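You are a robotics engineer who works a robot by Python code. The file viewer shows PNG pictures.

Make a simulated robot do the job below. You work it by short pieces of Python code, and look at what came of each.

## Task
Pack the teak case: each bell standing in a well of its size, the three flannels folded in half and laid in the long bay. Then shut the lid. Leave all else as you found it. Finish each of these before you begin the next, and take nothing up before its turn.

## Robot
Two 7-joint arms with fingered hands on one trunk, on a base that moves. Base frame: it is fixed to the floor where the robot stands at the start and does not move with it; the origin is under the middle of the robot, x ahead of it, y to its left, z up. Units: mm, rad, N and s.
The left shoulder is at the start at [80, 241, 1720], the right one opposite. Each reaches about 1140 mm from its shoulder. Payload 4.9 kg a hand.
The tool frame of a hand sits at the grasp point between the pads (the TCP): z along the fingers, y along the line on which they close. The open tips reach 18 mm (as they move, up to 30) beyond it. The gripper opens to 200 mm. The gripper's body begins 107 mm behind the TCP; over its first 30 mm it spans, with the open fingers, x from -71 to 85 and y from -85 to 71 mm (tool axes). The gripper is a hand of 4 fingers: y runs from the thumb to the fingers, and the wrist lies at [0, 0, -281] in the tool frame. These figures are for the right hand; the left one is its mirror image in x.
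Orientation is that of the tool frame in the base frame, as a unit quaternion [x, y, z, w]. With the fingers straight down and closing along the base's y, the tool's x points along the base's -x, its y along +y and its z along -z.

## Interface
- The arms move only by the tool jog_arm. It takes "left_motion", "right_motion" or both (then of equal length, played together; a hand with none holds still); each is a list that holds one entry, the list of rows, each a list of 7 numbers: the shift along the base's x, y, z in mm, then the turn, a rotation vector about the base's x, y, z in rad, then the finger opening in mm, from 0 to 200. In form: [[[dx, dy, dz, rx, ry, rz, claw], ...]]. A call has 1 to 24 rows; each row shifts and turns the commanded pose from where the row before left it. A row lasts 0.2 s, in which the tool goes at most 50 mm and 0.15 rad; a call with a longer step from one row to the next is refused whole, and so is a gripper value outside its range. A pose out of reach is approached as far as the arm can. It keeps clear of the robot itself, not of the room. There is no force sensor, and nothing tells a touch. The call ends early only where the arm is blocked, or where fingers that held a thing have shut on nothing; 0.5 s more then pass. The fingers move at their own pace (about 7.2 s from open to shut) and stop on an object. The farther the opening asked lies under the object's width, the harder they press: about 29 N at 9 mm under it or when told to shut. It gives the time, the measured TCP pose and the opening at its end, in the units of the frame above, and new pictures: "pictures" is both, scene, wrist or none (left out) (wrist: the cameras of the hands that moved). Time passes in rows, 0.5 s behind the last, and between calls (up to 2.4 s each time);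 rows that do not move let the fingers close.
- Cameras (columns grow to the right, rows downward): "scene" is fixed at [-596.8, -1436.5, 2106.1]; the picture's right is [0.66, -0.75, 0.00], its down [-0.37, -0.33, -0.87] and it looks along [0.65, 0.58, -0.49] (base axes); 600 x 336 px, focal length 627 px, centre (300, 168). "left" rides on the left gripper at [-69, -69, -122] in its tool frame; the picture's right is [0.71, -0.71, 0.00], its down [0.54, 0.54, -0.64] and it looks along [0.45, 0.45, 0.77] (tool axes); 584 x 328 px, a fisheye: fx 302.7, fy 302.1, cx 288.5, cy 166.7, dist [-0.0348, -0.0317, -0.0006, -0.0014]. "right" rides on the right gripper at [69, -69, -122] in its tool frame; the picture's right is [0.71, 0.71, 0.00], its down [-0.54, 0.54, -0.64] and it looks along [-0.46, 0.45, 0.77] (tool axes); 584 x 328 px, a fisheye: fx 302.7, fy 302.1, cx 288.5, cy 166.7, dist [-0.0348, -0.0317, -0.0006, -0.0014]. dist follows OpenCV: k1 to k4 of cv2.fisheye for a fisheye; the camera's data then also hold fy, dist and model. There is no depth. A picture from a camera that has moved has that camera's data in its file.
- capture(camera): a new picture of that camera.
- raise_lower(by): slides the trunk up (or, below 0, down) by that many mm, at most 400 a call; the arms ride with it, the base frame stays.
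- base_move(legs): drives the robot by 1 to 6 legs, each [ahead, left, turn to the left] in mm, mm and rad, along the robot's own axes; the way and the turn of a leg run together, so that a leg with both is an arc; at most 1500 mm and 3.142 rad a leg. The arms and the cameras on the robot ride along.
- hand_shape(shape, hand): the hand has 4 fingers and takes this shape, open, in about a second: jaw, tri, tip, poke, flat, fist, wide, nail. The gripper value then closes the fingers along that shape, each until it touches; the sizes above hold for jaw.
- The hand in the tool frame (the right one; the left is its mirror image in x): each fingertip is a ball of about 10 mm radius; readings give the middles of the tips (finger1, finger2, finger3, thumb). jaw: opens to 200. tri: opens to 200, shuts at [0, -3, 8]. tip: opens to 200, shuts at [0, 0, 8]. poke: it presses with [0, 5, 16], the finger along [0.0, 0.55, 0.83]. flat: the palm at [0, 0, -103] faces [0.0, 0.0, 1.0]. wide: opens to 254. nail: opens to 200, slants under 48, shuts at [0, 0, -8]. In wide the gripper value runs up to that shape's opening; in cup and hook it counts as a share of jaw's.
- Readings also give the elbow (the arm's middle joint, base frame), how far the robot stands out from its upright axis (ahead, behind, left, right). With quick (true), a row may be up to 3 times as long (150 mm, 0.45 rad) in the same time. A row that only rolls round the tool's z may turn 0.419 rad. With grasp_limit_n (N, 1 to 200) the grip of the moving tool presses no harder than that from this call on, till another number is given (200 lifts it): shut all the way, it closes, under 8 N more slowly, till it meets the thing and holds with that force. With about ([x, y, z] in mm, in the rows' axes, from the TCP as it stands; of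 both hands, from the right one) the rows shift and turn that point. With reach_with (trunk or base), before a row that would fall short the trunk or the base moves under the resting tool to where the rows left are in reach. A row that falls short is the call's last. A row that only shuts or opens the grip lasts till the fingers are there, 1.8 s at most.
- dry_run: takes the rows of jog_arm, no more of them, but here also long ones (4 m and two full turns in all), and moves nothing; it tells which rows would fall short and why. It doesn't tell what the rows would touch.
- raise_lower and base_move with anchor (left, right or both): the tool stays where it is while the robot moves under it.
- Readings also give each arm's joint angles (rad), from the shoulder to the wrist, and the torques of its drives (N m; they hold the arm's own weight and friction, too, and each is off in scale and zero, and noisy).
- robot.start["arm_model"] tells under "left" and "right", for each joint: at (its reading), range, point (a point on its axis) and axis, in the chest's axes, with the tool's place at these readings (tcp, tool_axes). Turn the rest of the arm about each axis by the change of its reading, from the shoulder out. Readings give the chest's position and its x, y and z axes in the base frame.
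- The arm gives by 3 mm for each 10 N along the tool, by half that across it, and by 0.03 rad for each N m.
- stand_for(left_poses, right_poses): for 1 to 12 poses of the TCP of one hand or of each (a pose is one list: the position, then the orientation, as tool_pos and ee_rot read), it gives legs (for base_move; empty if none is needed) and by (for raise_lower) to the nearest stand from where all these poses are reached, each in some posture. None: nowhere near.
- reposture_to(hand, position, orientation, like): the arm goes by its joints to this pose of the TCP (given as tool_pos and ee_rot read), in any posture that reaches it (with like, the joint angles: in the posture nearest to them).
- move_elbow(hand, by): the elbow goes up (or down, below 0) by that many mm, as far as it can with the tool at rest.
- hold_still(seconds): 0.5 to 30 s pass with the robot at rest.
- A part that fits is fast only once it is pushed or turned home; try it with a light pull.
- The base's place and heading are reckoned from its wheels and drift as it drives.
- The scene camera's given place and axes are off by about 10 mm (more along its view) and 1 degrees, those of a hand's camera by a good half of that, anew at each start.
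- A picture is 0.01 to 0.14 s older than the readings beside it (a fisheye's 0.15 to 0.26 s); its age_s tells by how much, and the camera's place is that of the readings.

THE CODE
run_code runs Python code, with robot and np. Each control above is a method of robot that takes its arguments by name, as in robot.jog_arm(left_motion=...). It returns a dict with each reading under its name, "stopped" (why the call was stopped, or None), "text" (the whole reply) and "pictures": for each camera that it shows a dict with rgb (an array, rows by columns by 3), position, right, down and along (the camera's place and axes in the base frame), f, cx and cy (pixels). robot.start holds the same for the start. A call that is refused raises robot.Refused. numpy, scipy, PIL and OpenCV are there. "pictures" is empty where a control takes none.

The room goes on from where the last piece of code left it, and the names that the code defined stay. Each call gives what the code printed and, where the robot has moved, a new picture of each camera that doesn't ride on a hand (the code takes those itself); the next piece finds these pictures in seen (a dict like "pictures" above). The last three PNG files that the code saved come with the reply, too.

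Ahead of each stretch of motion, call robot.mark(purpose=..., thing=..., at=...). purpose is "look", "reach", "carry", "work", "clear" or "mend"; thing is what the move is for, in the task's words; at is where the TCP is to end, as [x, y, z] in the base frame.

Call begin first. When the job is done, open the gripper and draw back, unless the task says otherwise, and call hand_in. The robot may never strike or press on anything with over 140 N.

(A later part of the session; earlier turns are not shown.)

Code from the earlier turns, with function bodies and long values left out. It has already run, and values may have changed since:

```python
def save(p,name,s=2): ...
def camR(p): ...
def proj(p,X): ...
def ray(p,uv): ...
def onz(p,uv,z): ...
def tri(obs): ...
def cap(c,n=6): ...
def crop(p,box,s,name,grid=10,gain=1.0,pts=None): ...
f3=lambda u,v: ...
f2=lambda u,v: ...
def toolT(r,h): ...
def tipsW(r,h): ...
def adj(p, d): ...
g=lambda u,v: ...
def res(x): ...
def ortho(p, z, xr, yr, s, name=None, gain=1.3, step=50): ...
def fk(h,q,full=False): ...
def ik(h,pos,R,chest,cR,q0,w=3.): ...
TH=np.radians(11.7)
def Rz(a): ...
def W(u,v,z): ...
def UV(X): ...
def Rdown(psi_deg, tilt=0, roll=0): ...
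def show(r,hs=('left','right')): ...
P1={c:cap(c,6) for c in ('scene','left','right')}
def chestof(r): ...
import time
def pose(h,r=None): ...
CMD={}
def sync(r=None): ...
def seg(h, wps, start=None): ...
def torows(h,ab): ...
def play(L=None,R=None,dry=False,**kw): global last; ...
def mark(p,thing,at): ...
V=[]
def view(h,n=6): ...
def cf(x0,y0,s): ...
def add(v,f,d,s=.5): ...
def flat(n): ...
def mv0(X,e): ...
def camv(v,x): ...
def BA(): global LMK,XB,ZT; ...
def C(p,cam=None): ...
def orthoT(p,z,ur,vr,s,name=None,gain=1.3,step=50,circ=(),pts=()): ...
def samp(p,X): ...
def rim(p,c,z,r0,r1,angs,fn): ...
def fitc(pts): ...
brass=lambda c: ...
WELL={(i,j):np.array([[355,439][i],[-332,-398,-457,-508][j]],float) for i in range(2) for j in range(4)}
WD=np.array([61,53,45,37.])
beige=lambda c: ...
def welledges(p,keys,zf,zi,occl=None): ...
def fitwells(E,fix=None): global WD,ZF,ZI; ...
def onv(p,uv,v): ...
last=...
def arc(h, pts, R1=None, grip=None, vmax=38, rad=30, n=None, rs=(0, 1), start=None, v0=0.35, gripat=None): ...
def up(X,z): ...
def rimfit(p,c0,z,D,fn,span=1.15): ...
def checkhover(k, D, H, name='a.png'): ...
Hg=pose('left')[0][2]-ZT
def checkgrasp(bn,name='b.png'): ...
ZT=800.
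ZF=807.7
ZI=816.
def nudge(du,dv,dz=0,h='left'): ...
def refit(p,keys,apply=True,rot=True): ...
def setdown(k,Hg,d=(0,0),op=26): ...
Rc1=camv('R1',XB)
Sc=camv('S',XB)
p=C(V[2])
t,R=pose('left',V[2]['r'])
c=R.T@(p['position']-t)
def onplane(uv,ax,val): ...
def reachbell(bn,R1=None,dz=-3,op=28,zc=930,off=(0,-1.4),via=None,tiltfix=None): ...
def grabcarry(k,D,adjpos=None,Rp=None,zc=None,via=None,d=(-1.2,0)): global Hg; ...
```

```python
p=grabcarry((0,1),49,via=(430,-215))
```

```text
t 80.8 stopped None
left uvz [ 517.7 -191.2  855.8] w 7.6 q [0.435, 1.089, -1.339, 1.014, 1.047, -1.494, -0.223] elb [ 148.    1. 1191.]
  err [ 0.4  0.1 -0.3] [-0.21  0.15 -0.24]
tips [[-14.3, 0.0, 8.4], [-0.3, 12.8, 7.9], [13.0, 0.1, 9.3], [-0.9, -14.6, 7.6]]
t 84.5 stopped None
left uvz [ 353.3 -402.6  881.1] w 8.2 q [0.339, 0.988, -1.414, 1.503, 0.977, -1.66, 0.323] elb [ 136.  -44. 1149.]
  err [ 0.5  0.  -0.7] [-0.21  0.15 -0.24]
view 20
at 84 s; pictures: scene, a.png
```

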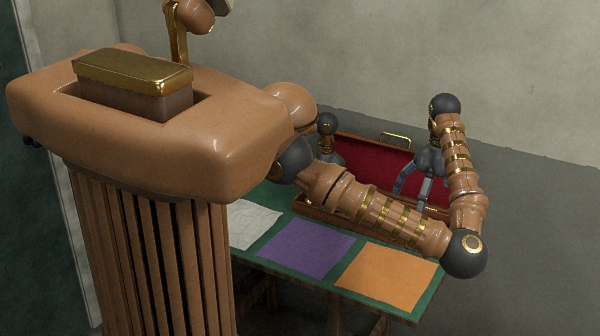

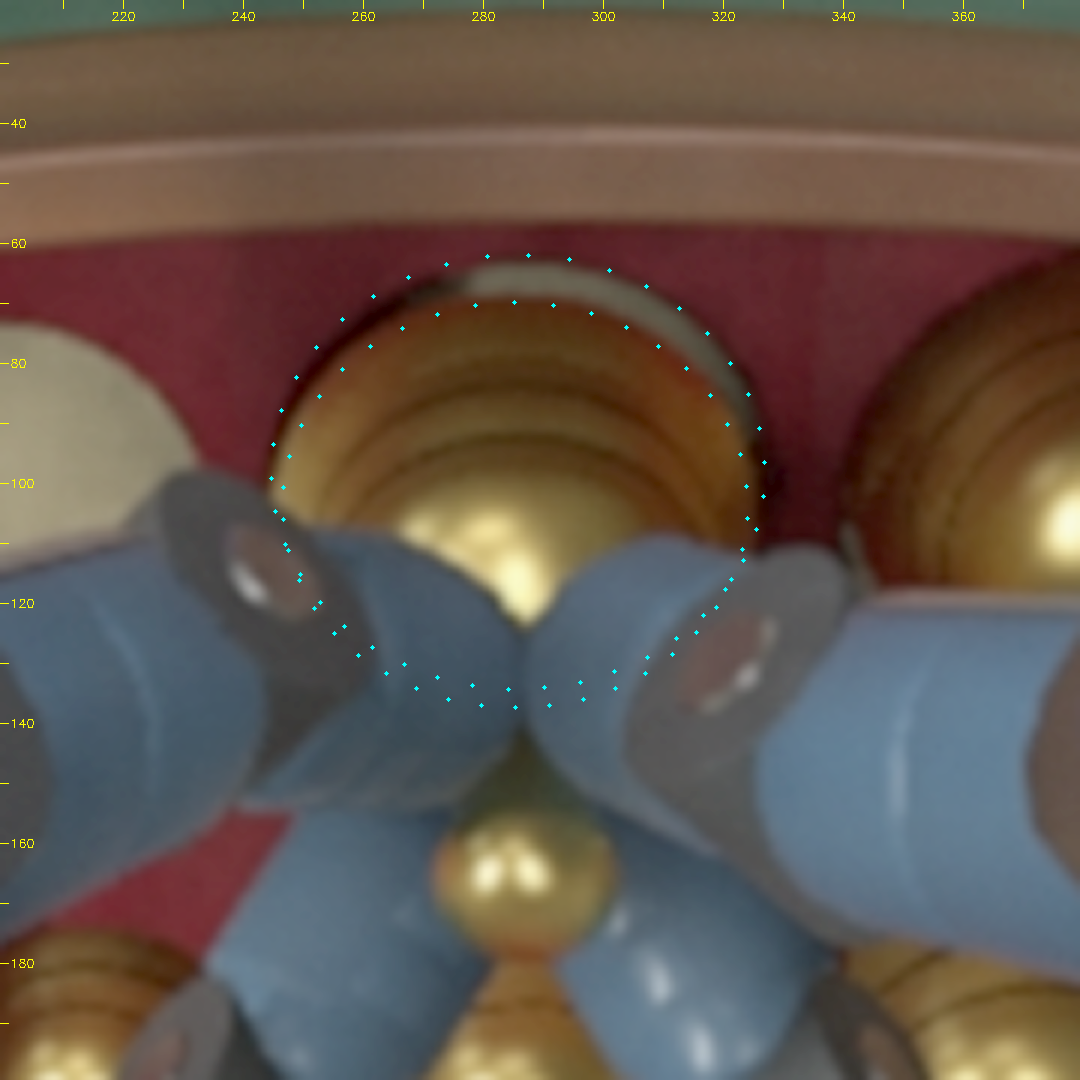

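```python
setdown((0,1),Hg,(.6,.9))
p=view('left',3); crop(p,(200,20,380,200),5,'a.png',gain=1.5)
def handpts(op):
    # spheres (tool frame) for the jaw shape at an opening
    rt=10+op/2; k=(rt-28); S_=[]
    ch_=[np.array([rt,8.]),np.array([46+.85*k,-8.]),np.array([64+.5*k,-46.]),np.array([56,-110.]),np.array([52,-150.])]; rs=[10,13.5,15.5,16,18]
    for d in ([1,0],[0,1],[-1,0],[0,-1]):
        for i in range(4):
            for s in np.linspace(0,1,5):
                q=ch_[i]*(1-s)+ch_[i+1]*s; S_.append([d[0]*q[0],d[1]*q[0],q[1],rs[i]*(1-s)+rs[i+1]*s])
    return np.array(S_)
def sdbox(P_,lo,hi):
    q=np.maximum(np.array(lo)-P_,P_-np.array(hi)); return np.linalg.norm(np.maximum(q,0),axis=1)+np.minimum(q.max(1),0)
def clear(t,R,op,cam=None):
    S_=handpts(op)
    if cam: S_=np.r_[S_,[[69*(1 if cam=='right' else -1),-69,-122,20]]]
    P_=UV(S_[:,:3]@R.T+t); r=S_[:,3]; a=np.radians(110)
    du=P_[:,0]-491; dz=P_[:,2]-851; Ll=np.c_[-np.cos(a)*du+np.sin(a)*dz,P_[:,1],np.sin(a)*du+np.cos(a)*dz]
    o=dict(wall=590-P_[:,0],lid=sdbox(Ll,[0,-843,0],[190,-293,32]),left=sdbox(P_,[301,-303,800],[490,-293,848]),front=sdbox(P_,[301,-843,800],[314,-293,848]),
       back=sdbox(P_,[482,-843,800],[493,-293,848]),right=sdbox(P_,[301,-843,800],[493,-832,848]),div=sdbox(P_,[301,-544,800],[490,-536,843]))
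    return {k:round(float((v-r).min()),1) for k,v in o.items()}
for tl in (0,12,16):
    R=Rdown(-45,tl); print('B5',tl,clear(LMK['B5']-[0,0,11]-8*R[:,2],R,26))
for psi,tl,ro in [(-45,0,0),(-45,12,-12),(-45,15,-15),(-45,12,0),(-45,0,-15),(-90,0,0),(-90,0,-12),(-70,10,-10),(-70,0,-12)]:
    R=Rdown(psi,tl,ro); print('B8',psi,tl,ro,clear(LMK['B8']-[0,0,11]-8*R[:,2],R,26),clear(W(*WELL[(0,3)],849)-8*R[:,2],R,30))
```

```text
t 86.6 stopped None
left uvz [ 355.1 -401.6  863.3] w 25.4 q [0.337, 0.972, -1.422, 1.475, 0.96, -1.634, 0.305] elb [ 132.  -47. 1143.]
  err [ 0.5  0.2 -0.5] [-0.21  0.15 -0.24]
view 21
B5 0 {'wall': 1.5, 'lid': 182.0, 'left': 187.3, 'front': 250.4, 'back': 187.3, 'right': 721.6, 'div': 427.4}
B5 12 {'wall': 13.7, 'lid': 181.5, 'left': 185.0, 'front': 242.1, 'back': 185.1, 'right': 721.0, 'div': 426.2}
B5 16 {'wall': 18.1, 'lid': 181.2, 'left': 184.2, 'front': 239.7, 'back': 184.5, 'right': 720.8, 'div': 425.9}
B8 -45 0 0 {'wall': 61.0, 'lid': -17.1, 'left': 1.7, 'front': 106.4, 'back': 3.1, 'right': 523.9, 'div': 231.4} {'wall': 175.3, 'lid': 88.5, 'left': 157.3, 'front': 6.2, 'back': 82.0, 'right': 266.7, 'div': -0.5}
B8 -45 12 -12 {'wall': 71.0, 'lid': 0.5, 'left': 4.7, 'front': 95.0, 'back': 11.5, 'right': 535.8, 'div': 242.8} {'wall': 185.3, 'lid': 94.7, 'left': 141.9, 'front': -3.7, 'back': 86.6, 'right': 278.2, 'div': -0.3}
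B8 -45 15 -15 {'wall': 73.1, 'lid': 4.5, 'left': 5.6, 'front': 92.0, 'back': 13.2, 'right': 539.0, 'div': 245.7} {'wall': 187.3, 'lid': 95.4, 'left': 138.6, 'front': -5.5, 'back': 87.0, 'right': 281.1, 'div': -0.2}
B8 -45 12 0 {'wall': 73.2, 'lid': -8.8, 'left': -0.9, 'front': 93.2, 'back': 5.9, 'right': 523.1, 'div': 229.4} {'wall': 187.5, 'lid': 97.5, 'left': 154.3, 'front': -0.7, 'back': 89.3, 'right': 264.9, 'div': -4.0}
B8 -45 0 -15 {'wall': 61.0, 'lid': -1.7, 'left': 10.0, 'front': 110.8, 'back': 10.3, 'right': 540.2, 'div': 247.4} {'wall': 175.3, 'lid': 84.0, 'left': 141.5, 'front': -0.1, 'back': 77.2, 'right': 282.7, 'div': 3.2}
B8 -90 0 0 {'wall': 43.0, 'lid': 8.3, 'left': -5.7, 'front': 98.0, 'back': 1.2, 'right': 506.0, 'div': 213.8} {'wall': 157.0, 'lid': 71.3, 'left': 140.1, 'front': -0.5, 'back': 67.8, 'right': 248.8, 'div': -4.0}
B8 -90 0 -12 {'wall': 43.0, 'lid': 11.5, 'left': 2.2, 'front': 102.2, 'back': 6.4, 'right': 519.6, 'div': 228.8} {'wall': 157.0, 'lid': 70.9, 'left': 126.2, 'front': -0.6, 'back': 67.3, 'right': 263.7, 'div': 1.2}
B8 -70 10 -10 {'wall': 56.2, 'lid': 2.8, 'left': 3.4, 'front': 86.5, 'back': 3.6, 'right': 521.0, 'div': 230.3} {'wall': 170.2, 'lid': 85.1, 'left': 130.8, 'front': -3.7, 'back': 77.5, 'right': 265.2, 'div': 1.7}
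B8 -70 0 -12 {'wall': 46.7, 'lid': -0.6, 'left': 3.1, 'front': 99.5, 'back': 3.1, 'right': 523.2, 'div': 232.1} {'wall': 160.7, 'lid': 72.9, 'left': 129.9, 'front': 2.6, 'back': 68.2, 'right': 267.1, 'div': 1.1}
at 87 s; pictures: scene, a.png
```

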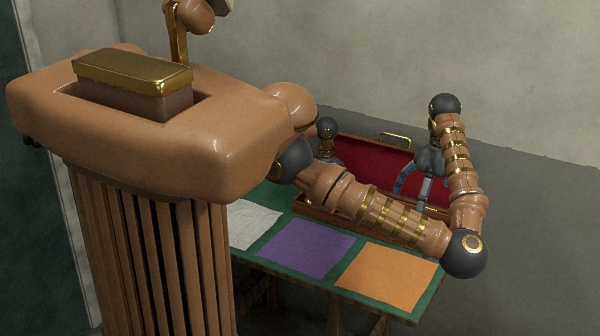

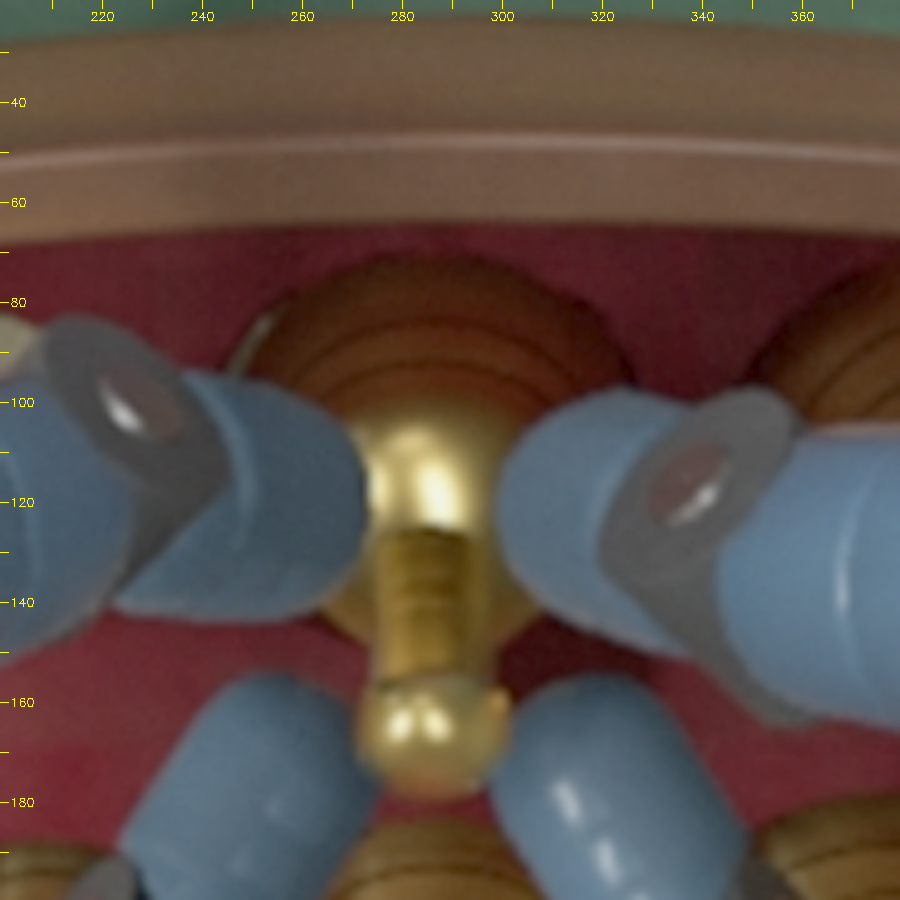

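```python
best=[]
for psi in range(-110,-30,5):
  for tl in (0,4,8,12):
    for ro in (0,-4,-8,-12):
        if np.hypot(tl,ro)>13: continue
        R=Rdown(psi,tl,ro); c1=min(clear(LMK['B8']-[0,0,9.5]-8*R[:,2],R,22).values())
        if c1<3: continue
        for yw in range(-60,61,10):
            R2=Rz(np.radians(yw))@R; c2=min(clear(W(*WELL[(0,3)],852-9.5+8+2)-8*R2[:,2],R2,34).values())
            best.append((round(min(c1,c2+2),1),c1,c2,psi,tl,ro,yw))
best.sort(reverse=True); print(*best[:12],sep='\n'); print([b for b in best if np.hypot(b[4],b[5])<=8.1][:6])
R=Rdown(-45,6); print(clear(W(*WELL[(0,2)],855.3-11+8)-8*R[:,2],R,36))
reachbell('B5',R1=R,via=(430,-215),op=24,off=(0,-1));
```

```text
(5.1, 5.1, 3.8, -110, 0, -12, -20)
(5.0, 5.0, 3.6, -75, 4, -12, -50)
(5.0, 5.0, 3.3, -75, 4, -12, 20)
(5.0, 5.0, 3.2, -75, 4, -12, -40)
(4.6, 4.6, 3.8, -105, 0, -12, -20)
(4.6, 4.6, 3.6, -80, 4, -12, -40)
(4.6, 4.6, 2.8, -80, 4, -12, -50)
(4.5, 4.6, 2.5, -105, 0, -12, -30)
(4.4, 4.6, 2.4, -80, 4, -12, 20)
(4.4, 4.6, 2.4, -105, 0, -12, 50)
(4.4, 4.4, 4.0, -110, 4, -12, -30)
(4.4, 4.4, 3.3, -110, 4, -12, -40)
[]
{'wall': 180.6, 'lid': 94.0, 'left': 109.0, 'front': 3.9, 'back': 86.2, 'right': 314.6, 'div': 34.3}
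t 90.9 stopped None
left uvz [529.2 -53.9 852.5] w 23.8 q [0.663, 1.072, -1.372, 1.094, 0.997, -1.412, -0.361] elb [ 107.   82. 1183.]
  err [0.4 0.2 0.3] [ 0.09  0.33 -0.18]
view 22
at 91 s; pictures: scene, b.png
```

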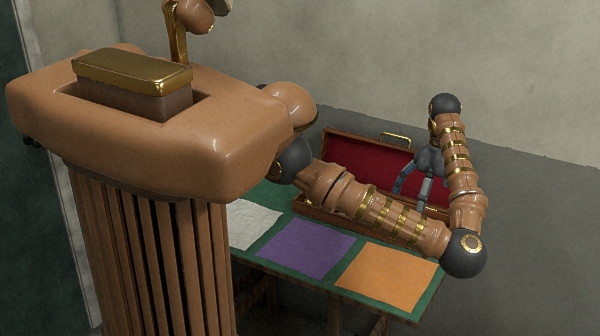

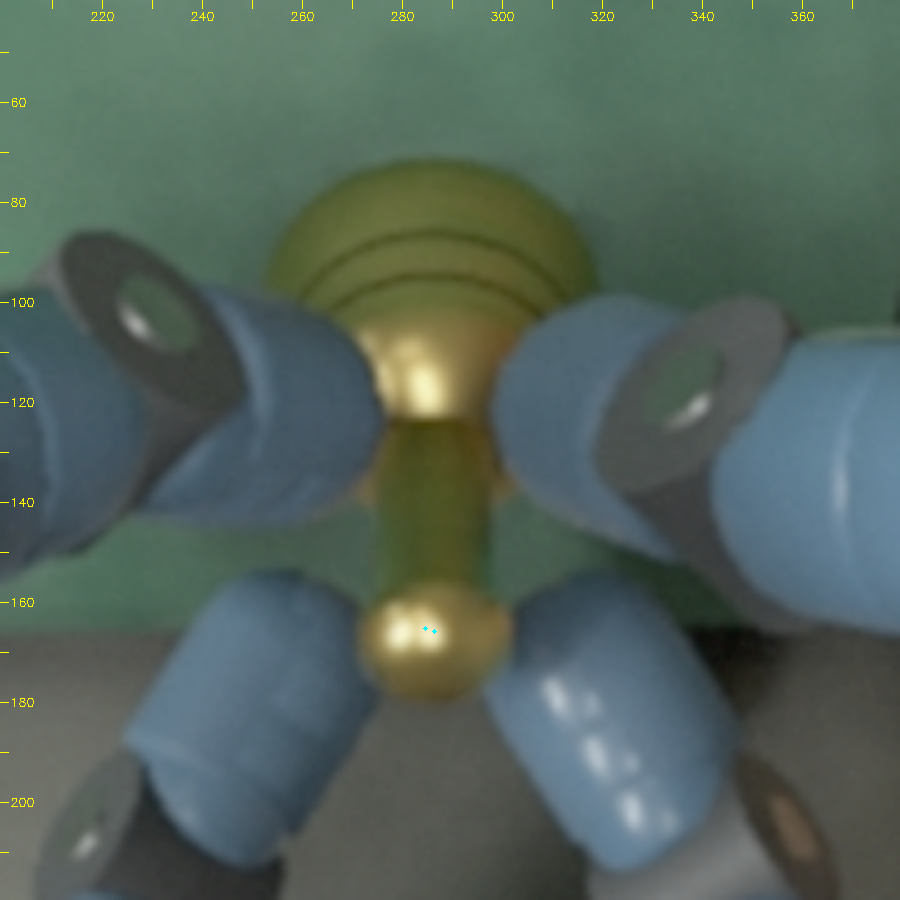

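```python
play(L=seg('left',[(None,None,0,1)]),grasp_limit_n=10); print(last['left_fingertips'])
ci=np.c_[np.cos(np.linspace(0,2*np.pi,40,endpoint=False)),np.sin(np.linspace(0,2*np.pi,40,endpoint=False)),np.zeros(40)]
p=C(view('left',3)); t,R=pose('left'); Hg=t[2]-ZT
crop(p,(200,40,380,220),5,'a.png',gain=1.5,pts=np.r_[proj(p,up(t+8*R[:,2],ZT)+ci*20.5),proj(p,t+R@[0,0,Hg]+ci@R.T*20.5)])
```

```text
t 92.1 stopped None
left uvz [529.  -54.2 852.1] w 9.2 q [0.663, 1.072, -1.372, 1.094, 0.995, -1.412, -0.36] elb [ 107.   82. 1183.]
  err [ 0.3 -0.1 -0.1] [ 0.09  0.33 -0.18]
[[-14.1, -0.3, 7.9], [0.2, 12.4, 7.9], [14.5, 0.8, 7.8], [0.1, -14.2, 8.5]]
view 23
at 92 s; pictures: scene, a.png
```

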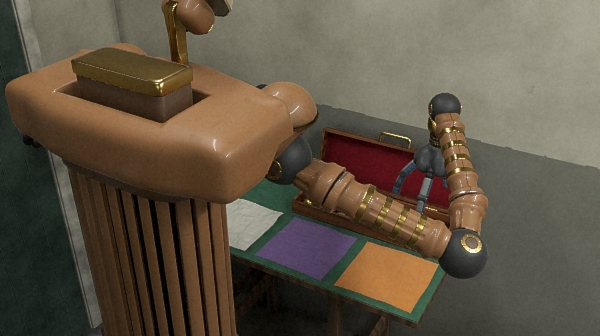

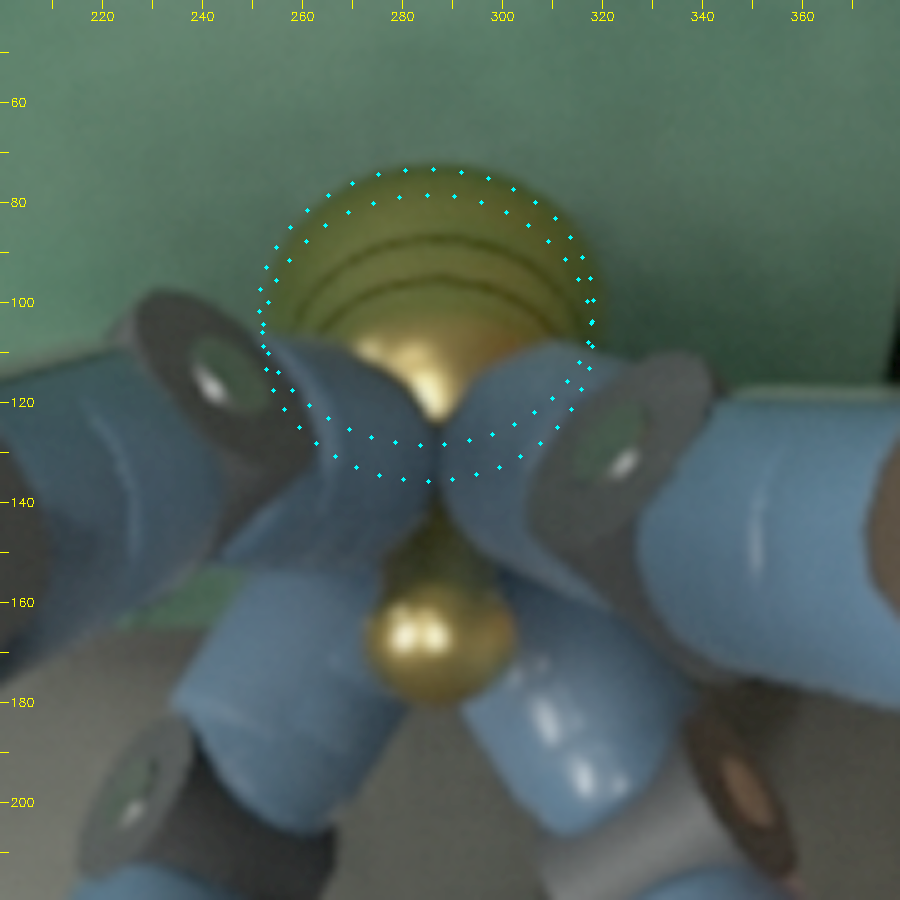

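```python
def checkhover2(k,D,H,name='a.png'):
    p=C(view('left',4)); t,R=pose('left'); base=up(t+8*R[:,2],t[2]-H)
    crop(p,(200,20,380,200),6,name,gain=1.5,pts=np.r_[proj(p,base+ci*D/2),proj(p,W(*WELL[k],ZI)+ci*WD[k[1]]/2)]); return p
k=(0,2); t=CMD['left'][0]; zc=ZT+Hg+88; w=W(*(WELL[k]+[-.3,0]),ZI+10+Hg)
mark('carry','bell',W(*WELL[k],ZF+Hg))
play(L=arc('left',[up(t,zc),W(410,-215,zc),up(w,zc),w]))
p=checkhover2(k,41,Hg); crop(p,(0,0,584,328),3,'b.png',gain=1.4)
```

```text
t 96.8 stopped None
left uvz [ 354.5 -461.1  877.5] w 8.9 q [0.232, 0.988, -1.414, 1.485, 0.876, -1.614, 0.414] elb [ 142.  -85. 1149.]
  err [ 0.3 -0.1 -0.6] [-0.01  0.27 -0.03]
view 24
at 97 s; pictures: scene, a.png, b.png
```

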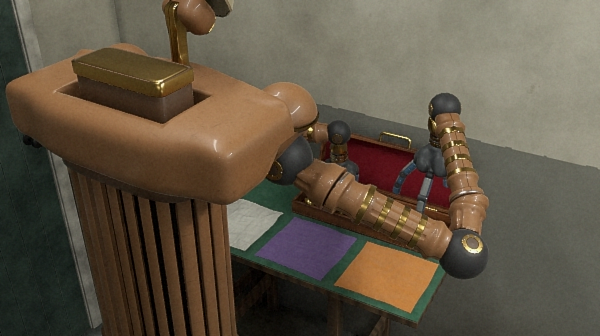

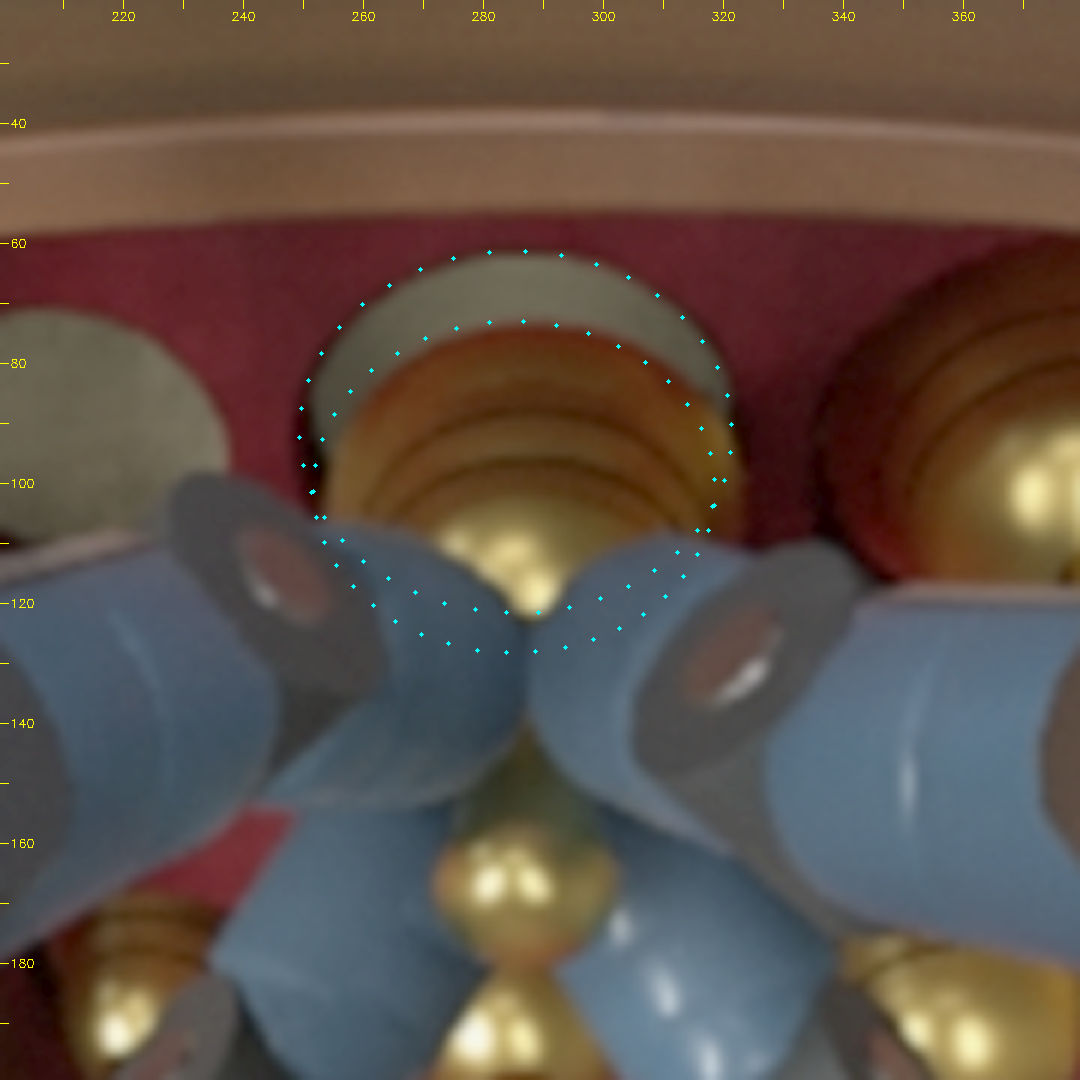

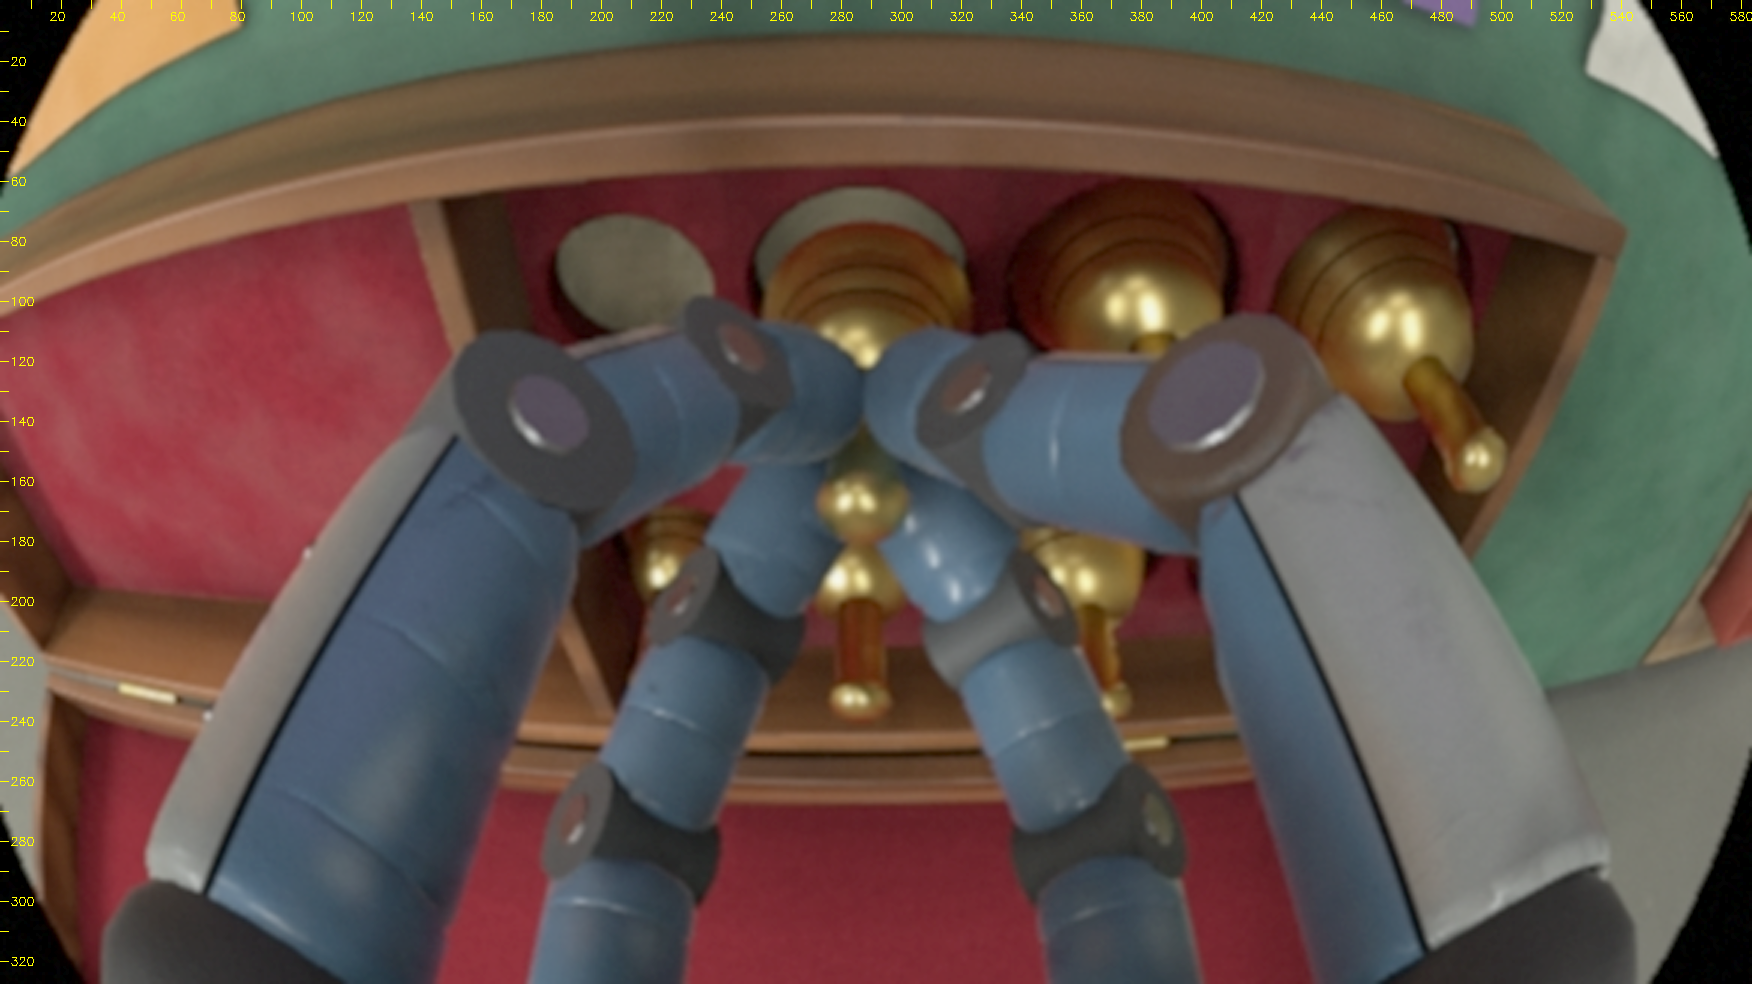

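```python
setdown((0,2),Hg+.3,(-.9,-1.2),op=23)
p=view('left',3); crop(p,(200,20,380,200),5,'a.png',gain=1.5)
R8=Rdown(-78,4,-12); gp=LMK['B8']-[0,0,10]-8*R8[:,2]+Rz(TH)@[0,-.6,0]; t=CMD['left'][0]
ab=arc('left',[up(t,930),W(410,-270,930),gp+Rz(TH)@[-3,8,60],gp+[0,0,22],gp],R1=R8,rs=(.2,.7),grip=23,rad=25)
for X,R,g_ in ab: print(UV(X).round(),min(clear(X,R,g_,'left').items(),key=lambda a:a[1]))
play(L=ab,dry=True)
```

```text
t 98.8 stopped None
left uvz [ 353.8 -461.6  860.2] w 22.1 q [0.227, 0.969, -1.422, 1.463, 0.859, -1.59, 0.403] elb [ 137.  -87. 1141.]
  err [ 0.1  0.5 -0.2] [-0.01  0.27 -0.03]
view 25
[ 354. -462.  873.] ('front', 17.1)
[ 354. -462.  892.] ('front', 32.4)
[ 354. -461.  915.] ('front', 53.4)
[ 360. -439.  930.] ('front', 69.1)
[ 370. -408.  930.] ('front', 72.9)
[ 380. -374.  930.] ('front', 77.6)
[ 390. -338.  930.] ('left', 62.7)
[ 400. -303.  930.] ('left', 60.7)
[ 415. -271.  928.] ('lid', 57.8)
[ 442. -254.  919.] ('lid', 46.8)
[ 464. -245.  904.] ('lid', 30.3)
[ 469. -248.  881.] ('lid', 17.6)
[ 469. -250.  862.] ('lid', 10.3)
[ 469. -250.  850.] ('left', 3.9)
every row is in reach
left fingertips at the last pose, as now bent (base frame): [[917.0, -89.0, 841.0], [944.0, -99.0, 847.0], [955.0, -72.0, 842.0], [928.0, -61.0, 837.0]]
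at 99 s; pictures: scene, a.png
```

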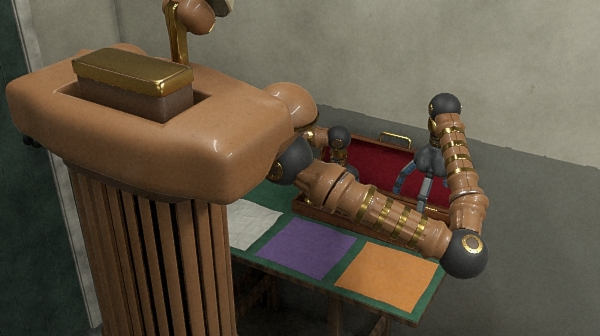

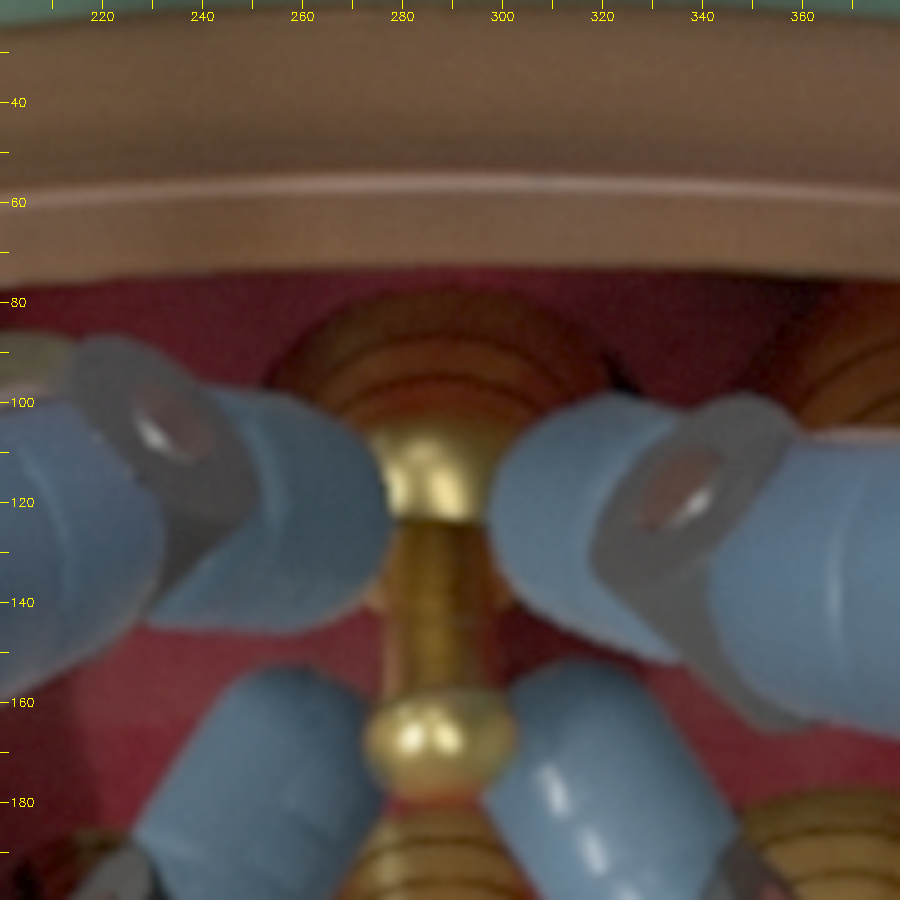

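```python
mark('reach','bell',gp)
ab=arc('left',[up(t,930),W(410,-270,930),gp+Rz(TH)@[-3,8,60],gp+[0,0,26],gp],R1=R8,rs=(.2,.7),grip=23,rad=25,v0=.15,n=16)
play(L=ab)
checkgrasp('B8');
```

```text
t 102.4 stopped None
left uvz [ 469.4 -249.5  848.9] w 22.4 q [0.592, 1.019, -1.433, 1.299, 1.126, -1.358, -0.682] elb [ 110.   50. 1160.]
  err [-0.2  0.6 -0.9] [-0.03  0.5  -0.12]
view 26
at 102 s; pictures: scene, b.png
```

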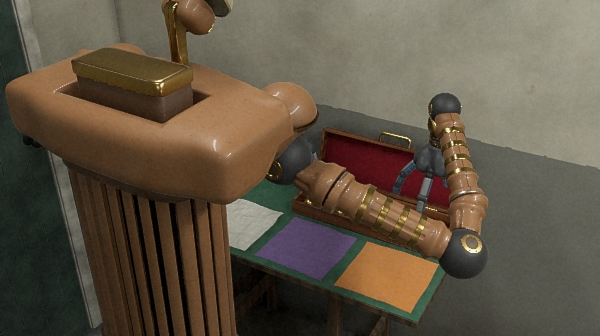

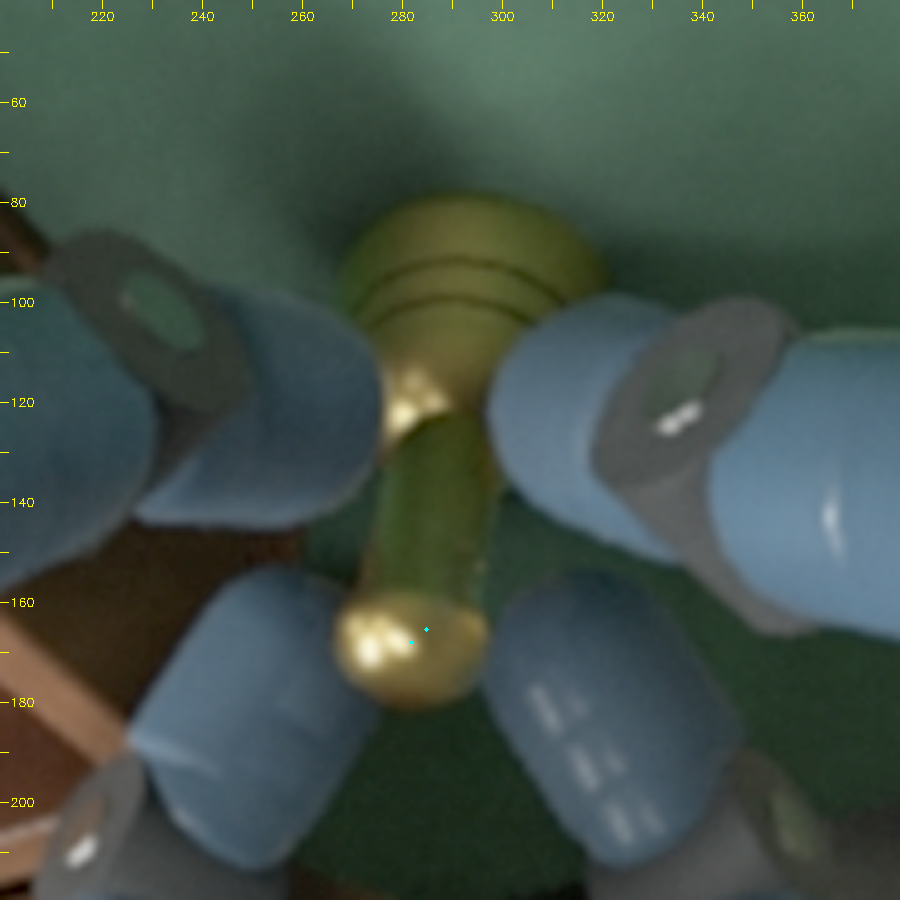

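```python
play(L=seg('left',[(None,None,0,1)]),grasp_limit_n=10); print(last['left_fingertips'])
time.sleep(.3)
p=C(view('left',3)); t,R=pose('left'); Hg=t[2]-ZT
crop(p,(200,40,380,220),5,'a.png',gain=1.5,pts=proj(p,up(t+8*R[:,2],ZT)+ci*16.5))
for yw in range(-70,71,10):
    R2=Rz(np.radians(yw))@R8; X=up(W(*WELL[(0,3)],0)-8*R2[:,2],ZF+Hg+2.5)
    print(yw,[(c['front'],c['div']) for c in (clear(X,R2,o) for o in (9,22,44))])
```

```text
t 103.8 stopped None
left uvz [ 469.5 -249.5  849.1] w 9.6 q [0.592, 1.019, -1.435, 1.3, 1.126, -1.358, -0.682] elb [ 110.   50. 1160.]
  err [-0.1  0.6 -0.7] [-0.01  0.39 -0.11]
[[-12.4, -0.3, 7.5], [-0.2, 13.8, 7.8], [13.4, 0.0, 8.2], [0.3, -14.8, 7.7]]
view 27
-70 [(15.8, 4.8), (13.0, 1.5), (7.8, -0.7)]
-60 [(13.9, 6.1), (11.1, 3.0), (6.4, -0.6)]
-50 [(10.6, 7.9), (7.9, 5.0), (2.6, 0.6)]
-40 [(8.3, 7.1), (5.4, 4.8), (0.1, 3.5)]
-30 [(6.8, 6.4), (3.8, 4.2), (-1.5, 5.4)]
-20 [(6.0, 6.0), (3.0, 3.9), (-2.6, 5.4)]
-10 [(5.7, 5.9), (2.7, 3.8), (-2.9, 5.4)]
0 [(5.8, 6.1), (2.8, 3.9), (-2.6, 5.4)]
10 [(6.2, 6.6), (3.3, 4.3), (-1.4, 5.2)]
20 [(7.1, 7.4), (4.5, 5.1), (-0.2, 1.2)]
30 [(6.4, 6.5), (2.8, 3.6), (-2.9, -1.5)]
40 [(3.0, 4.8), (-0.7, 1.7), (-5.6, -2.3)]
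50 [(0.7, 3.5), (-2.5, 0.3), (-7.2, -2.3)]
60 [(-0.6, 2.8), (-3.1, -0.6), (-8.8, -2.3)]
70 [(-1.2, 2.3), (-3.9, -1.0), (-9.3, -2.3)]
at 104 s; pictures: scene, a.png
```

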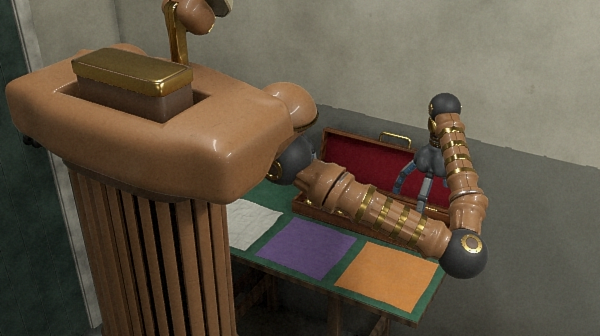

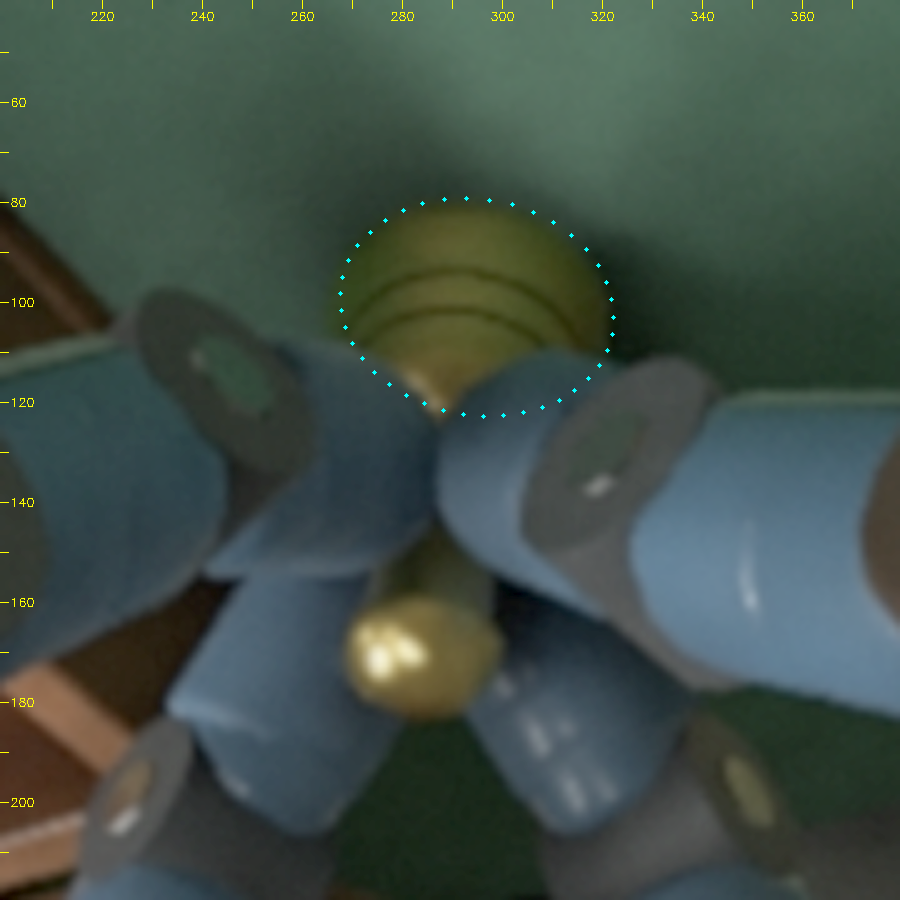

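```python
k=(0,3); R2=Rz(np.radians(16))@R8; t=CMD['left'][0]; zc=ZT+Hg+90
w=up(W(*(WELL[k]+[0,.3]),0)-8*R2[:,2],ZI+10+Hg)
ab=arc('left',[t+Rz(TH)@[-3,6,45],W(430,-255,zc),up(w,zc),w],R1=R2,rs=(.35,.8))
print([min(clear(X,R,g_+9,'left').values()) for X,R,g_ in ab])
mark('carry','bell',up(w,ZF+Hg+3))
play(L=ab); time.sleep(.3)
p=checkhover2(k,33,Hg); crop(p,(0,0,584,328),3,'b.png',gain=1.4)
```

```text
[14.2, 22.5, 36.6, 52.0, 54.9, 53.5, 64.4, 76.0, 87.4, 84.7, 80.8, 68.3, 47.2, 30.9, 20.3]
t 107.3 stopped None
left uvz [ 354.2 -509.3  874.1] w 9.2 q [0.244, 0.97, -1.426, 1.497, 0.909, -1.426, 0.117] elb [ 138.  -81. 1143.]
  err [ 0.1 -0.  -1. ] [-0.15  0.01 -0.12]
view 28
at 107 s; pictures: scene, a.png, b.png
```

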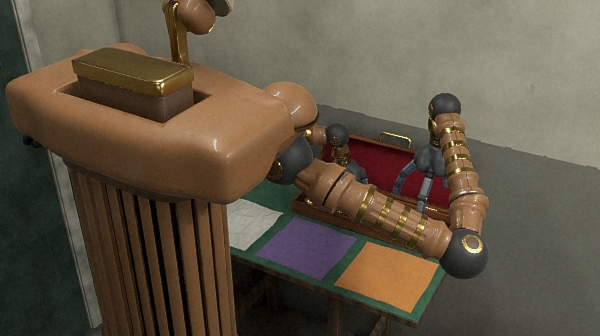

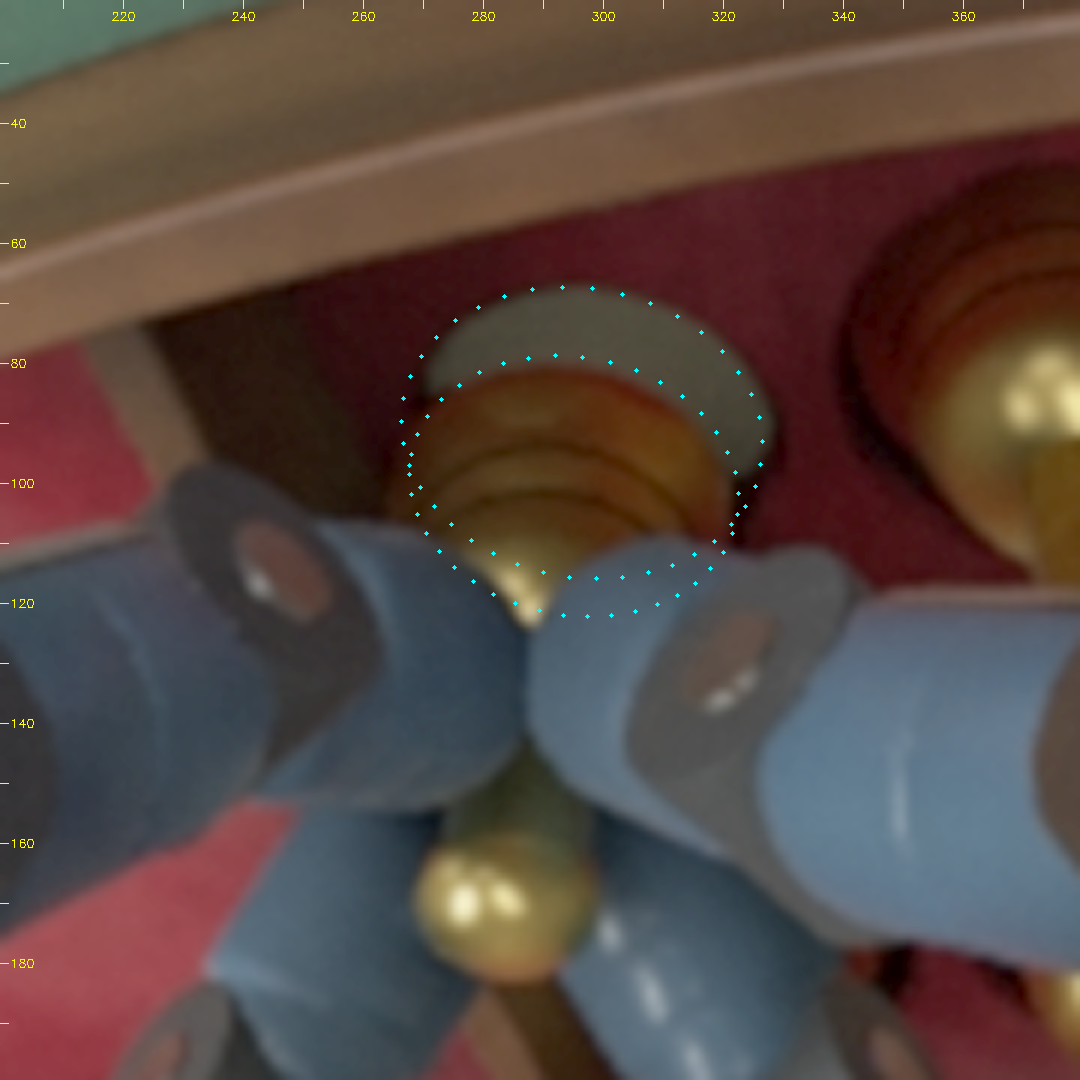

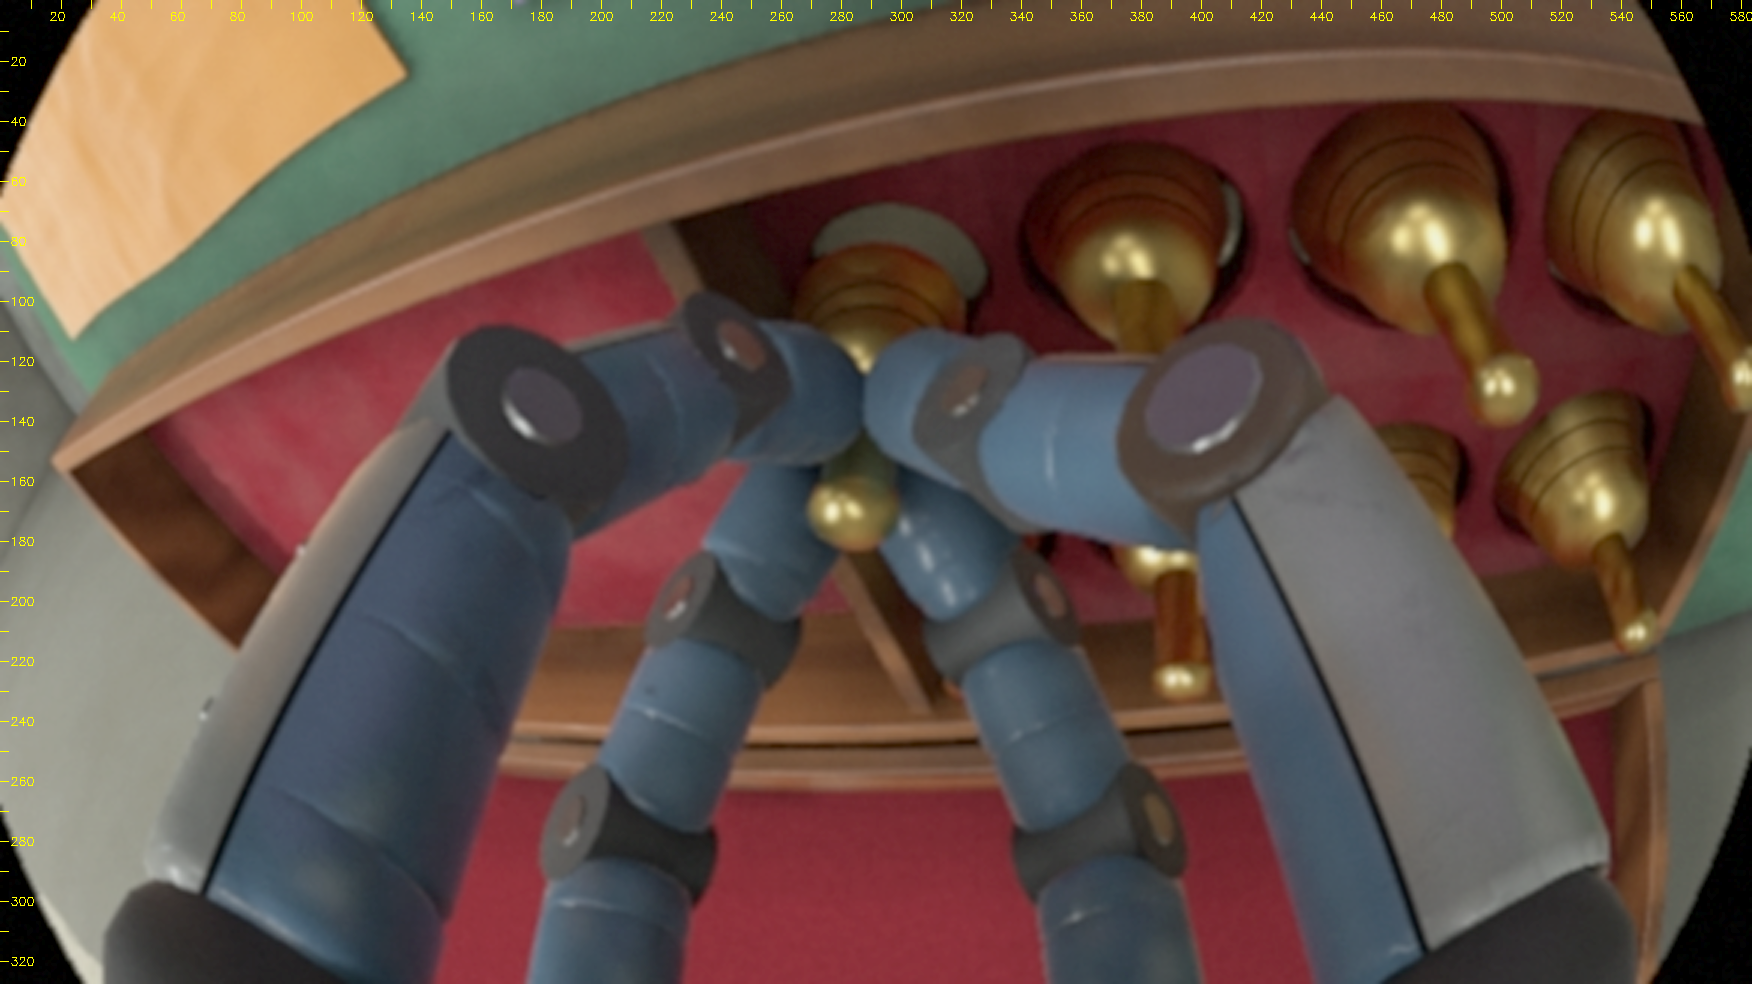

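```python
w=up(nudge(-.3,2.7),ZF+Hg+2.6); t=CMD['left'][0]
play(L=seg('left',[(up(w,t[2]-2),None,None,1),(w,None,None,3,'io'),(None,None,None,1),(None,None,21,1)]))
time.sleep(.4)
p=view('left',3); crop(p,(200,20,380,200),5,'a.png',gain=1.5)
mark('clear','bell',up(w,925))
play(L=seg('left',[(up(w,885),None,None,2,'i'),(up(nudge(-15,15),925),None,None,2,'o')]))
time.sleep(.4)
p=view('left',4); crop(p,(0,0,584,328),3,'b.png',gain=1.4)
```

```text
t 109.8 stopped None
left uvz [ 354.3 -506.3  858.9] w 21.4 q [0.25, 0.953, -1.435, 1.482, 0.894, -1.407, 0.105] elb [ 133.  -80. 1136.]
  err [ 0.5  0.4 -0.5] [-0.15  0.01 -0.12]
view 29
t 111.1 stopped None
left uvz [ 339.3 -491.6  924.5] w 21.4 q [0.3, 1.004, -1.414, 1.632, 0.941, -1.522, 0.168] elb [ 142.  -58. 1155.]
  err [ 0.5  0.1 -0.5] [ 0.05  0.1  -0.01]
view 30
at 111 s; pictures: scene, a.png, b.png
```

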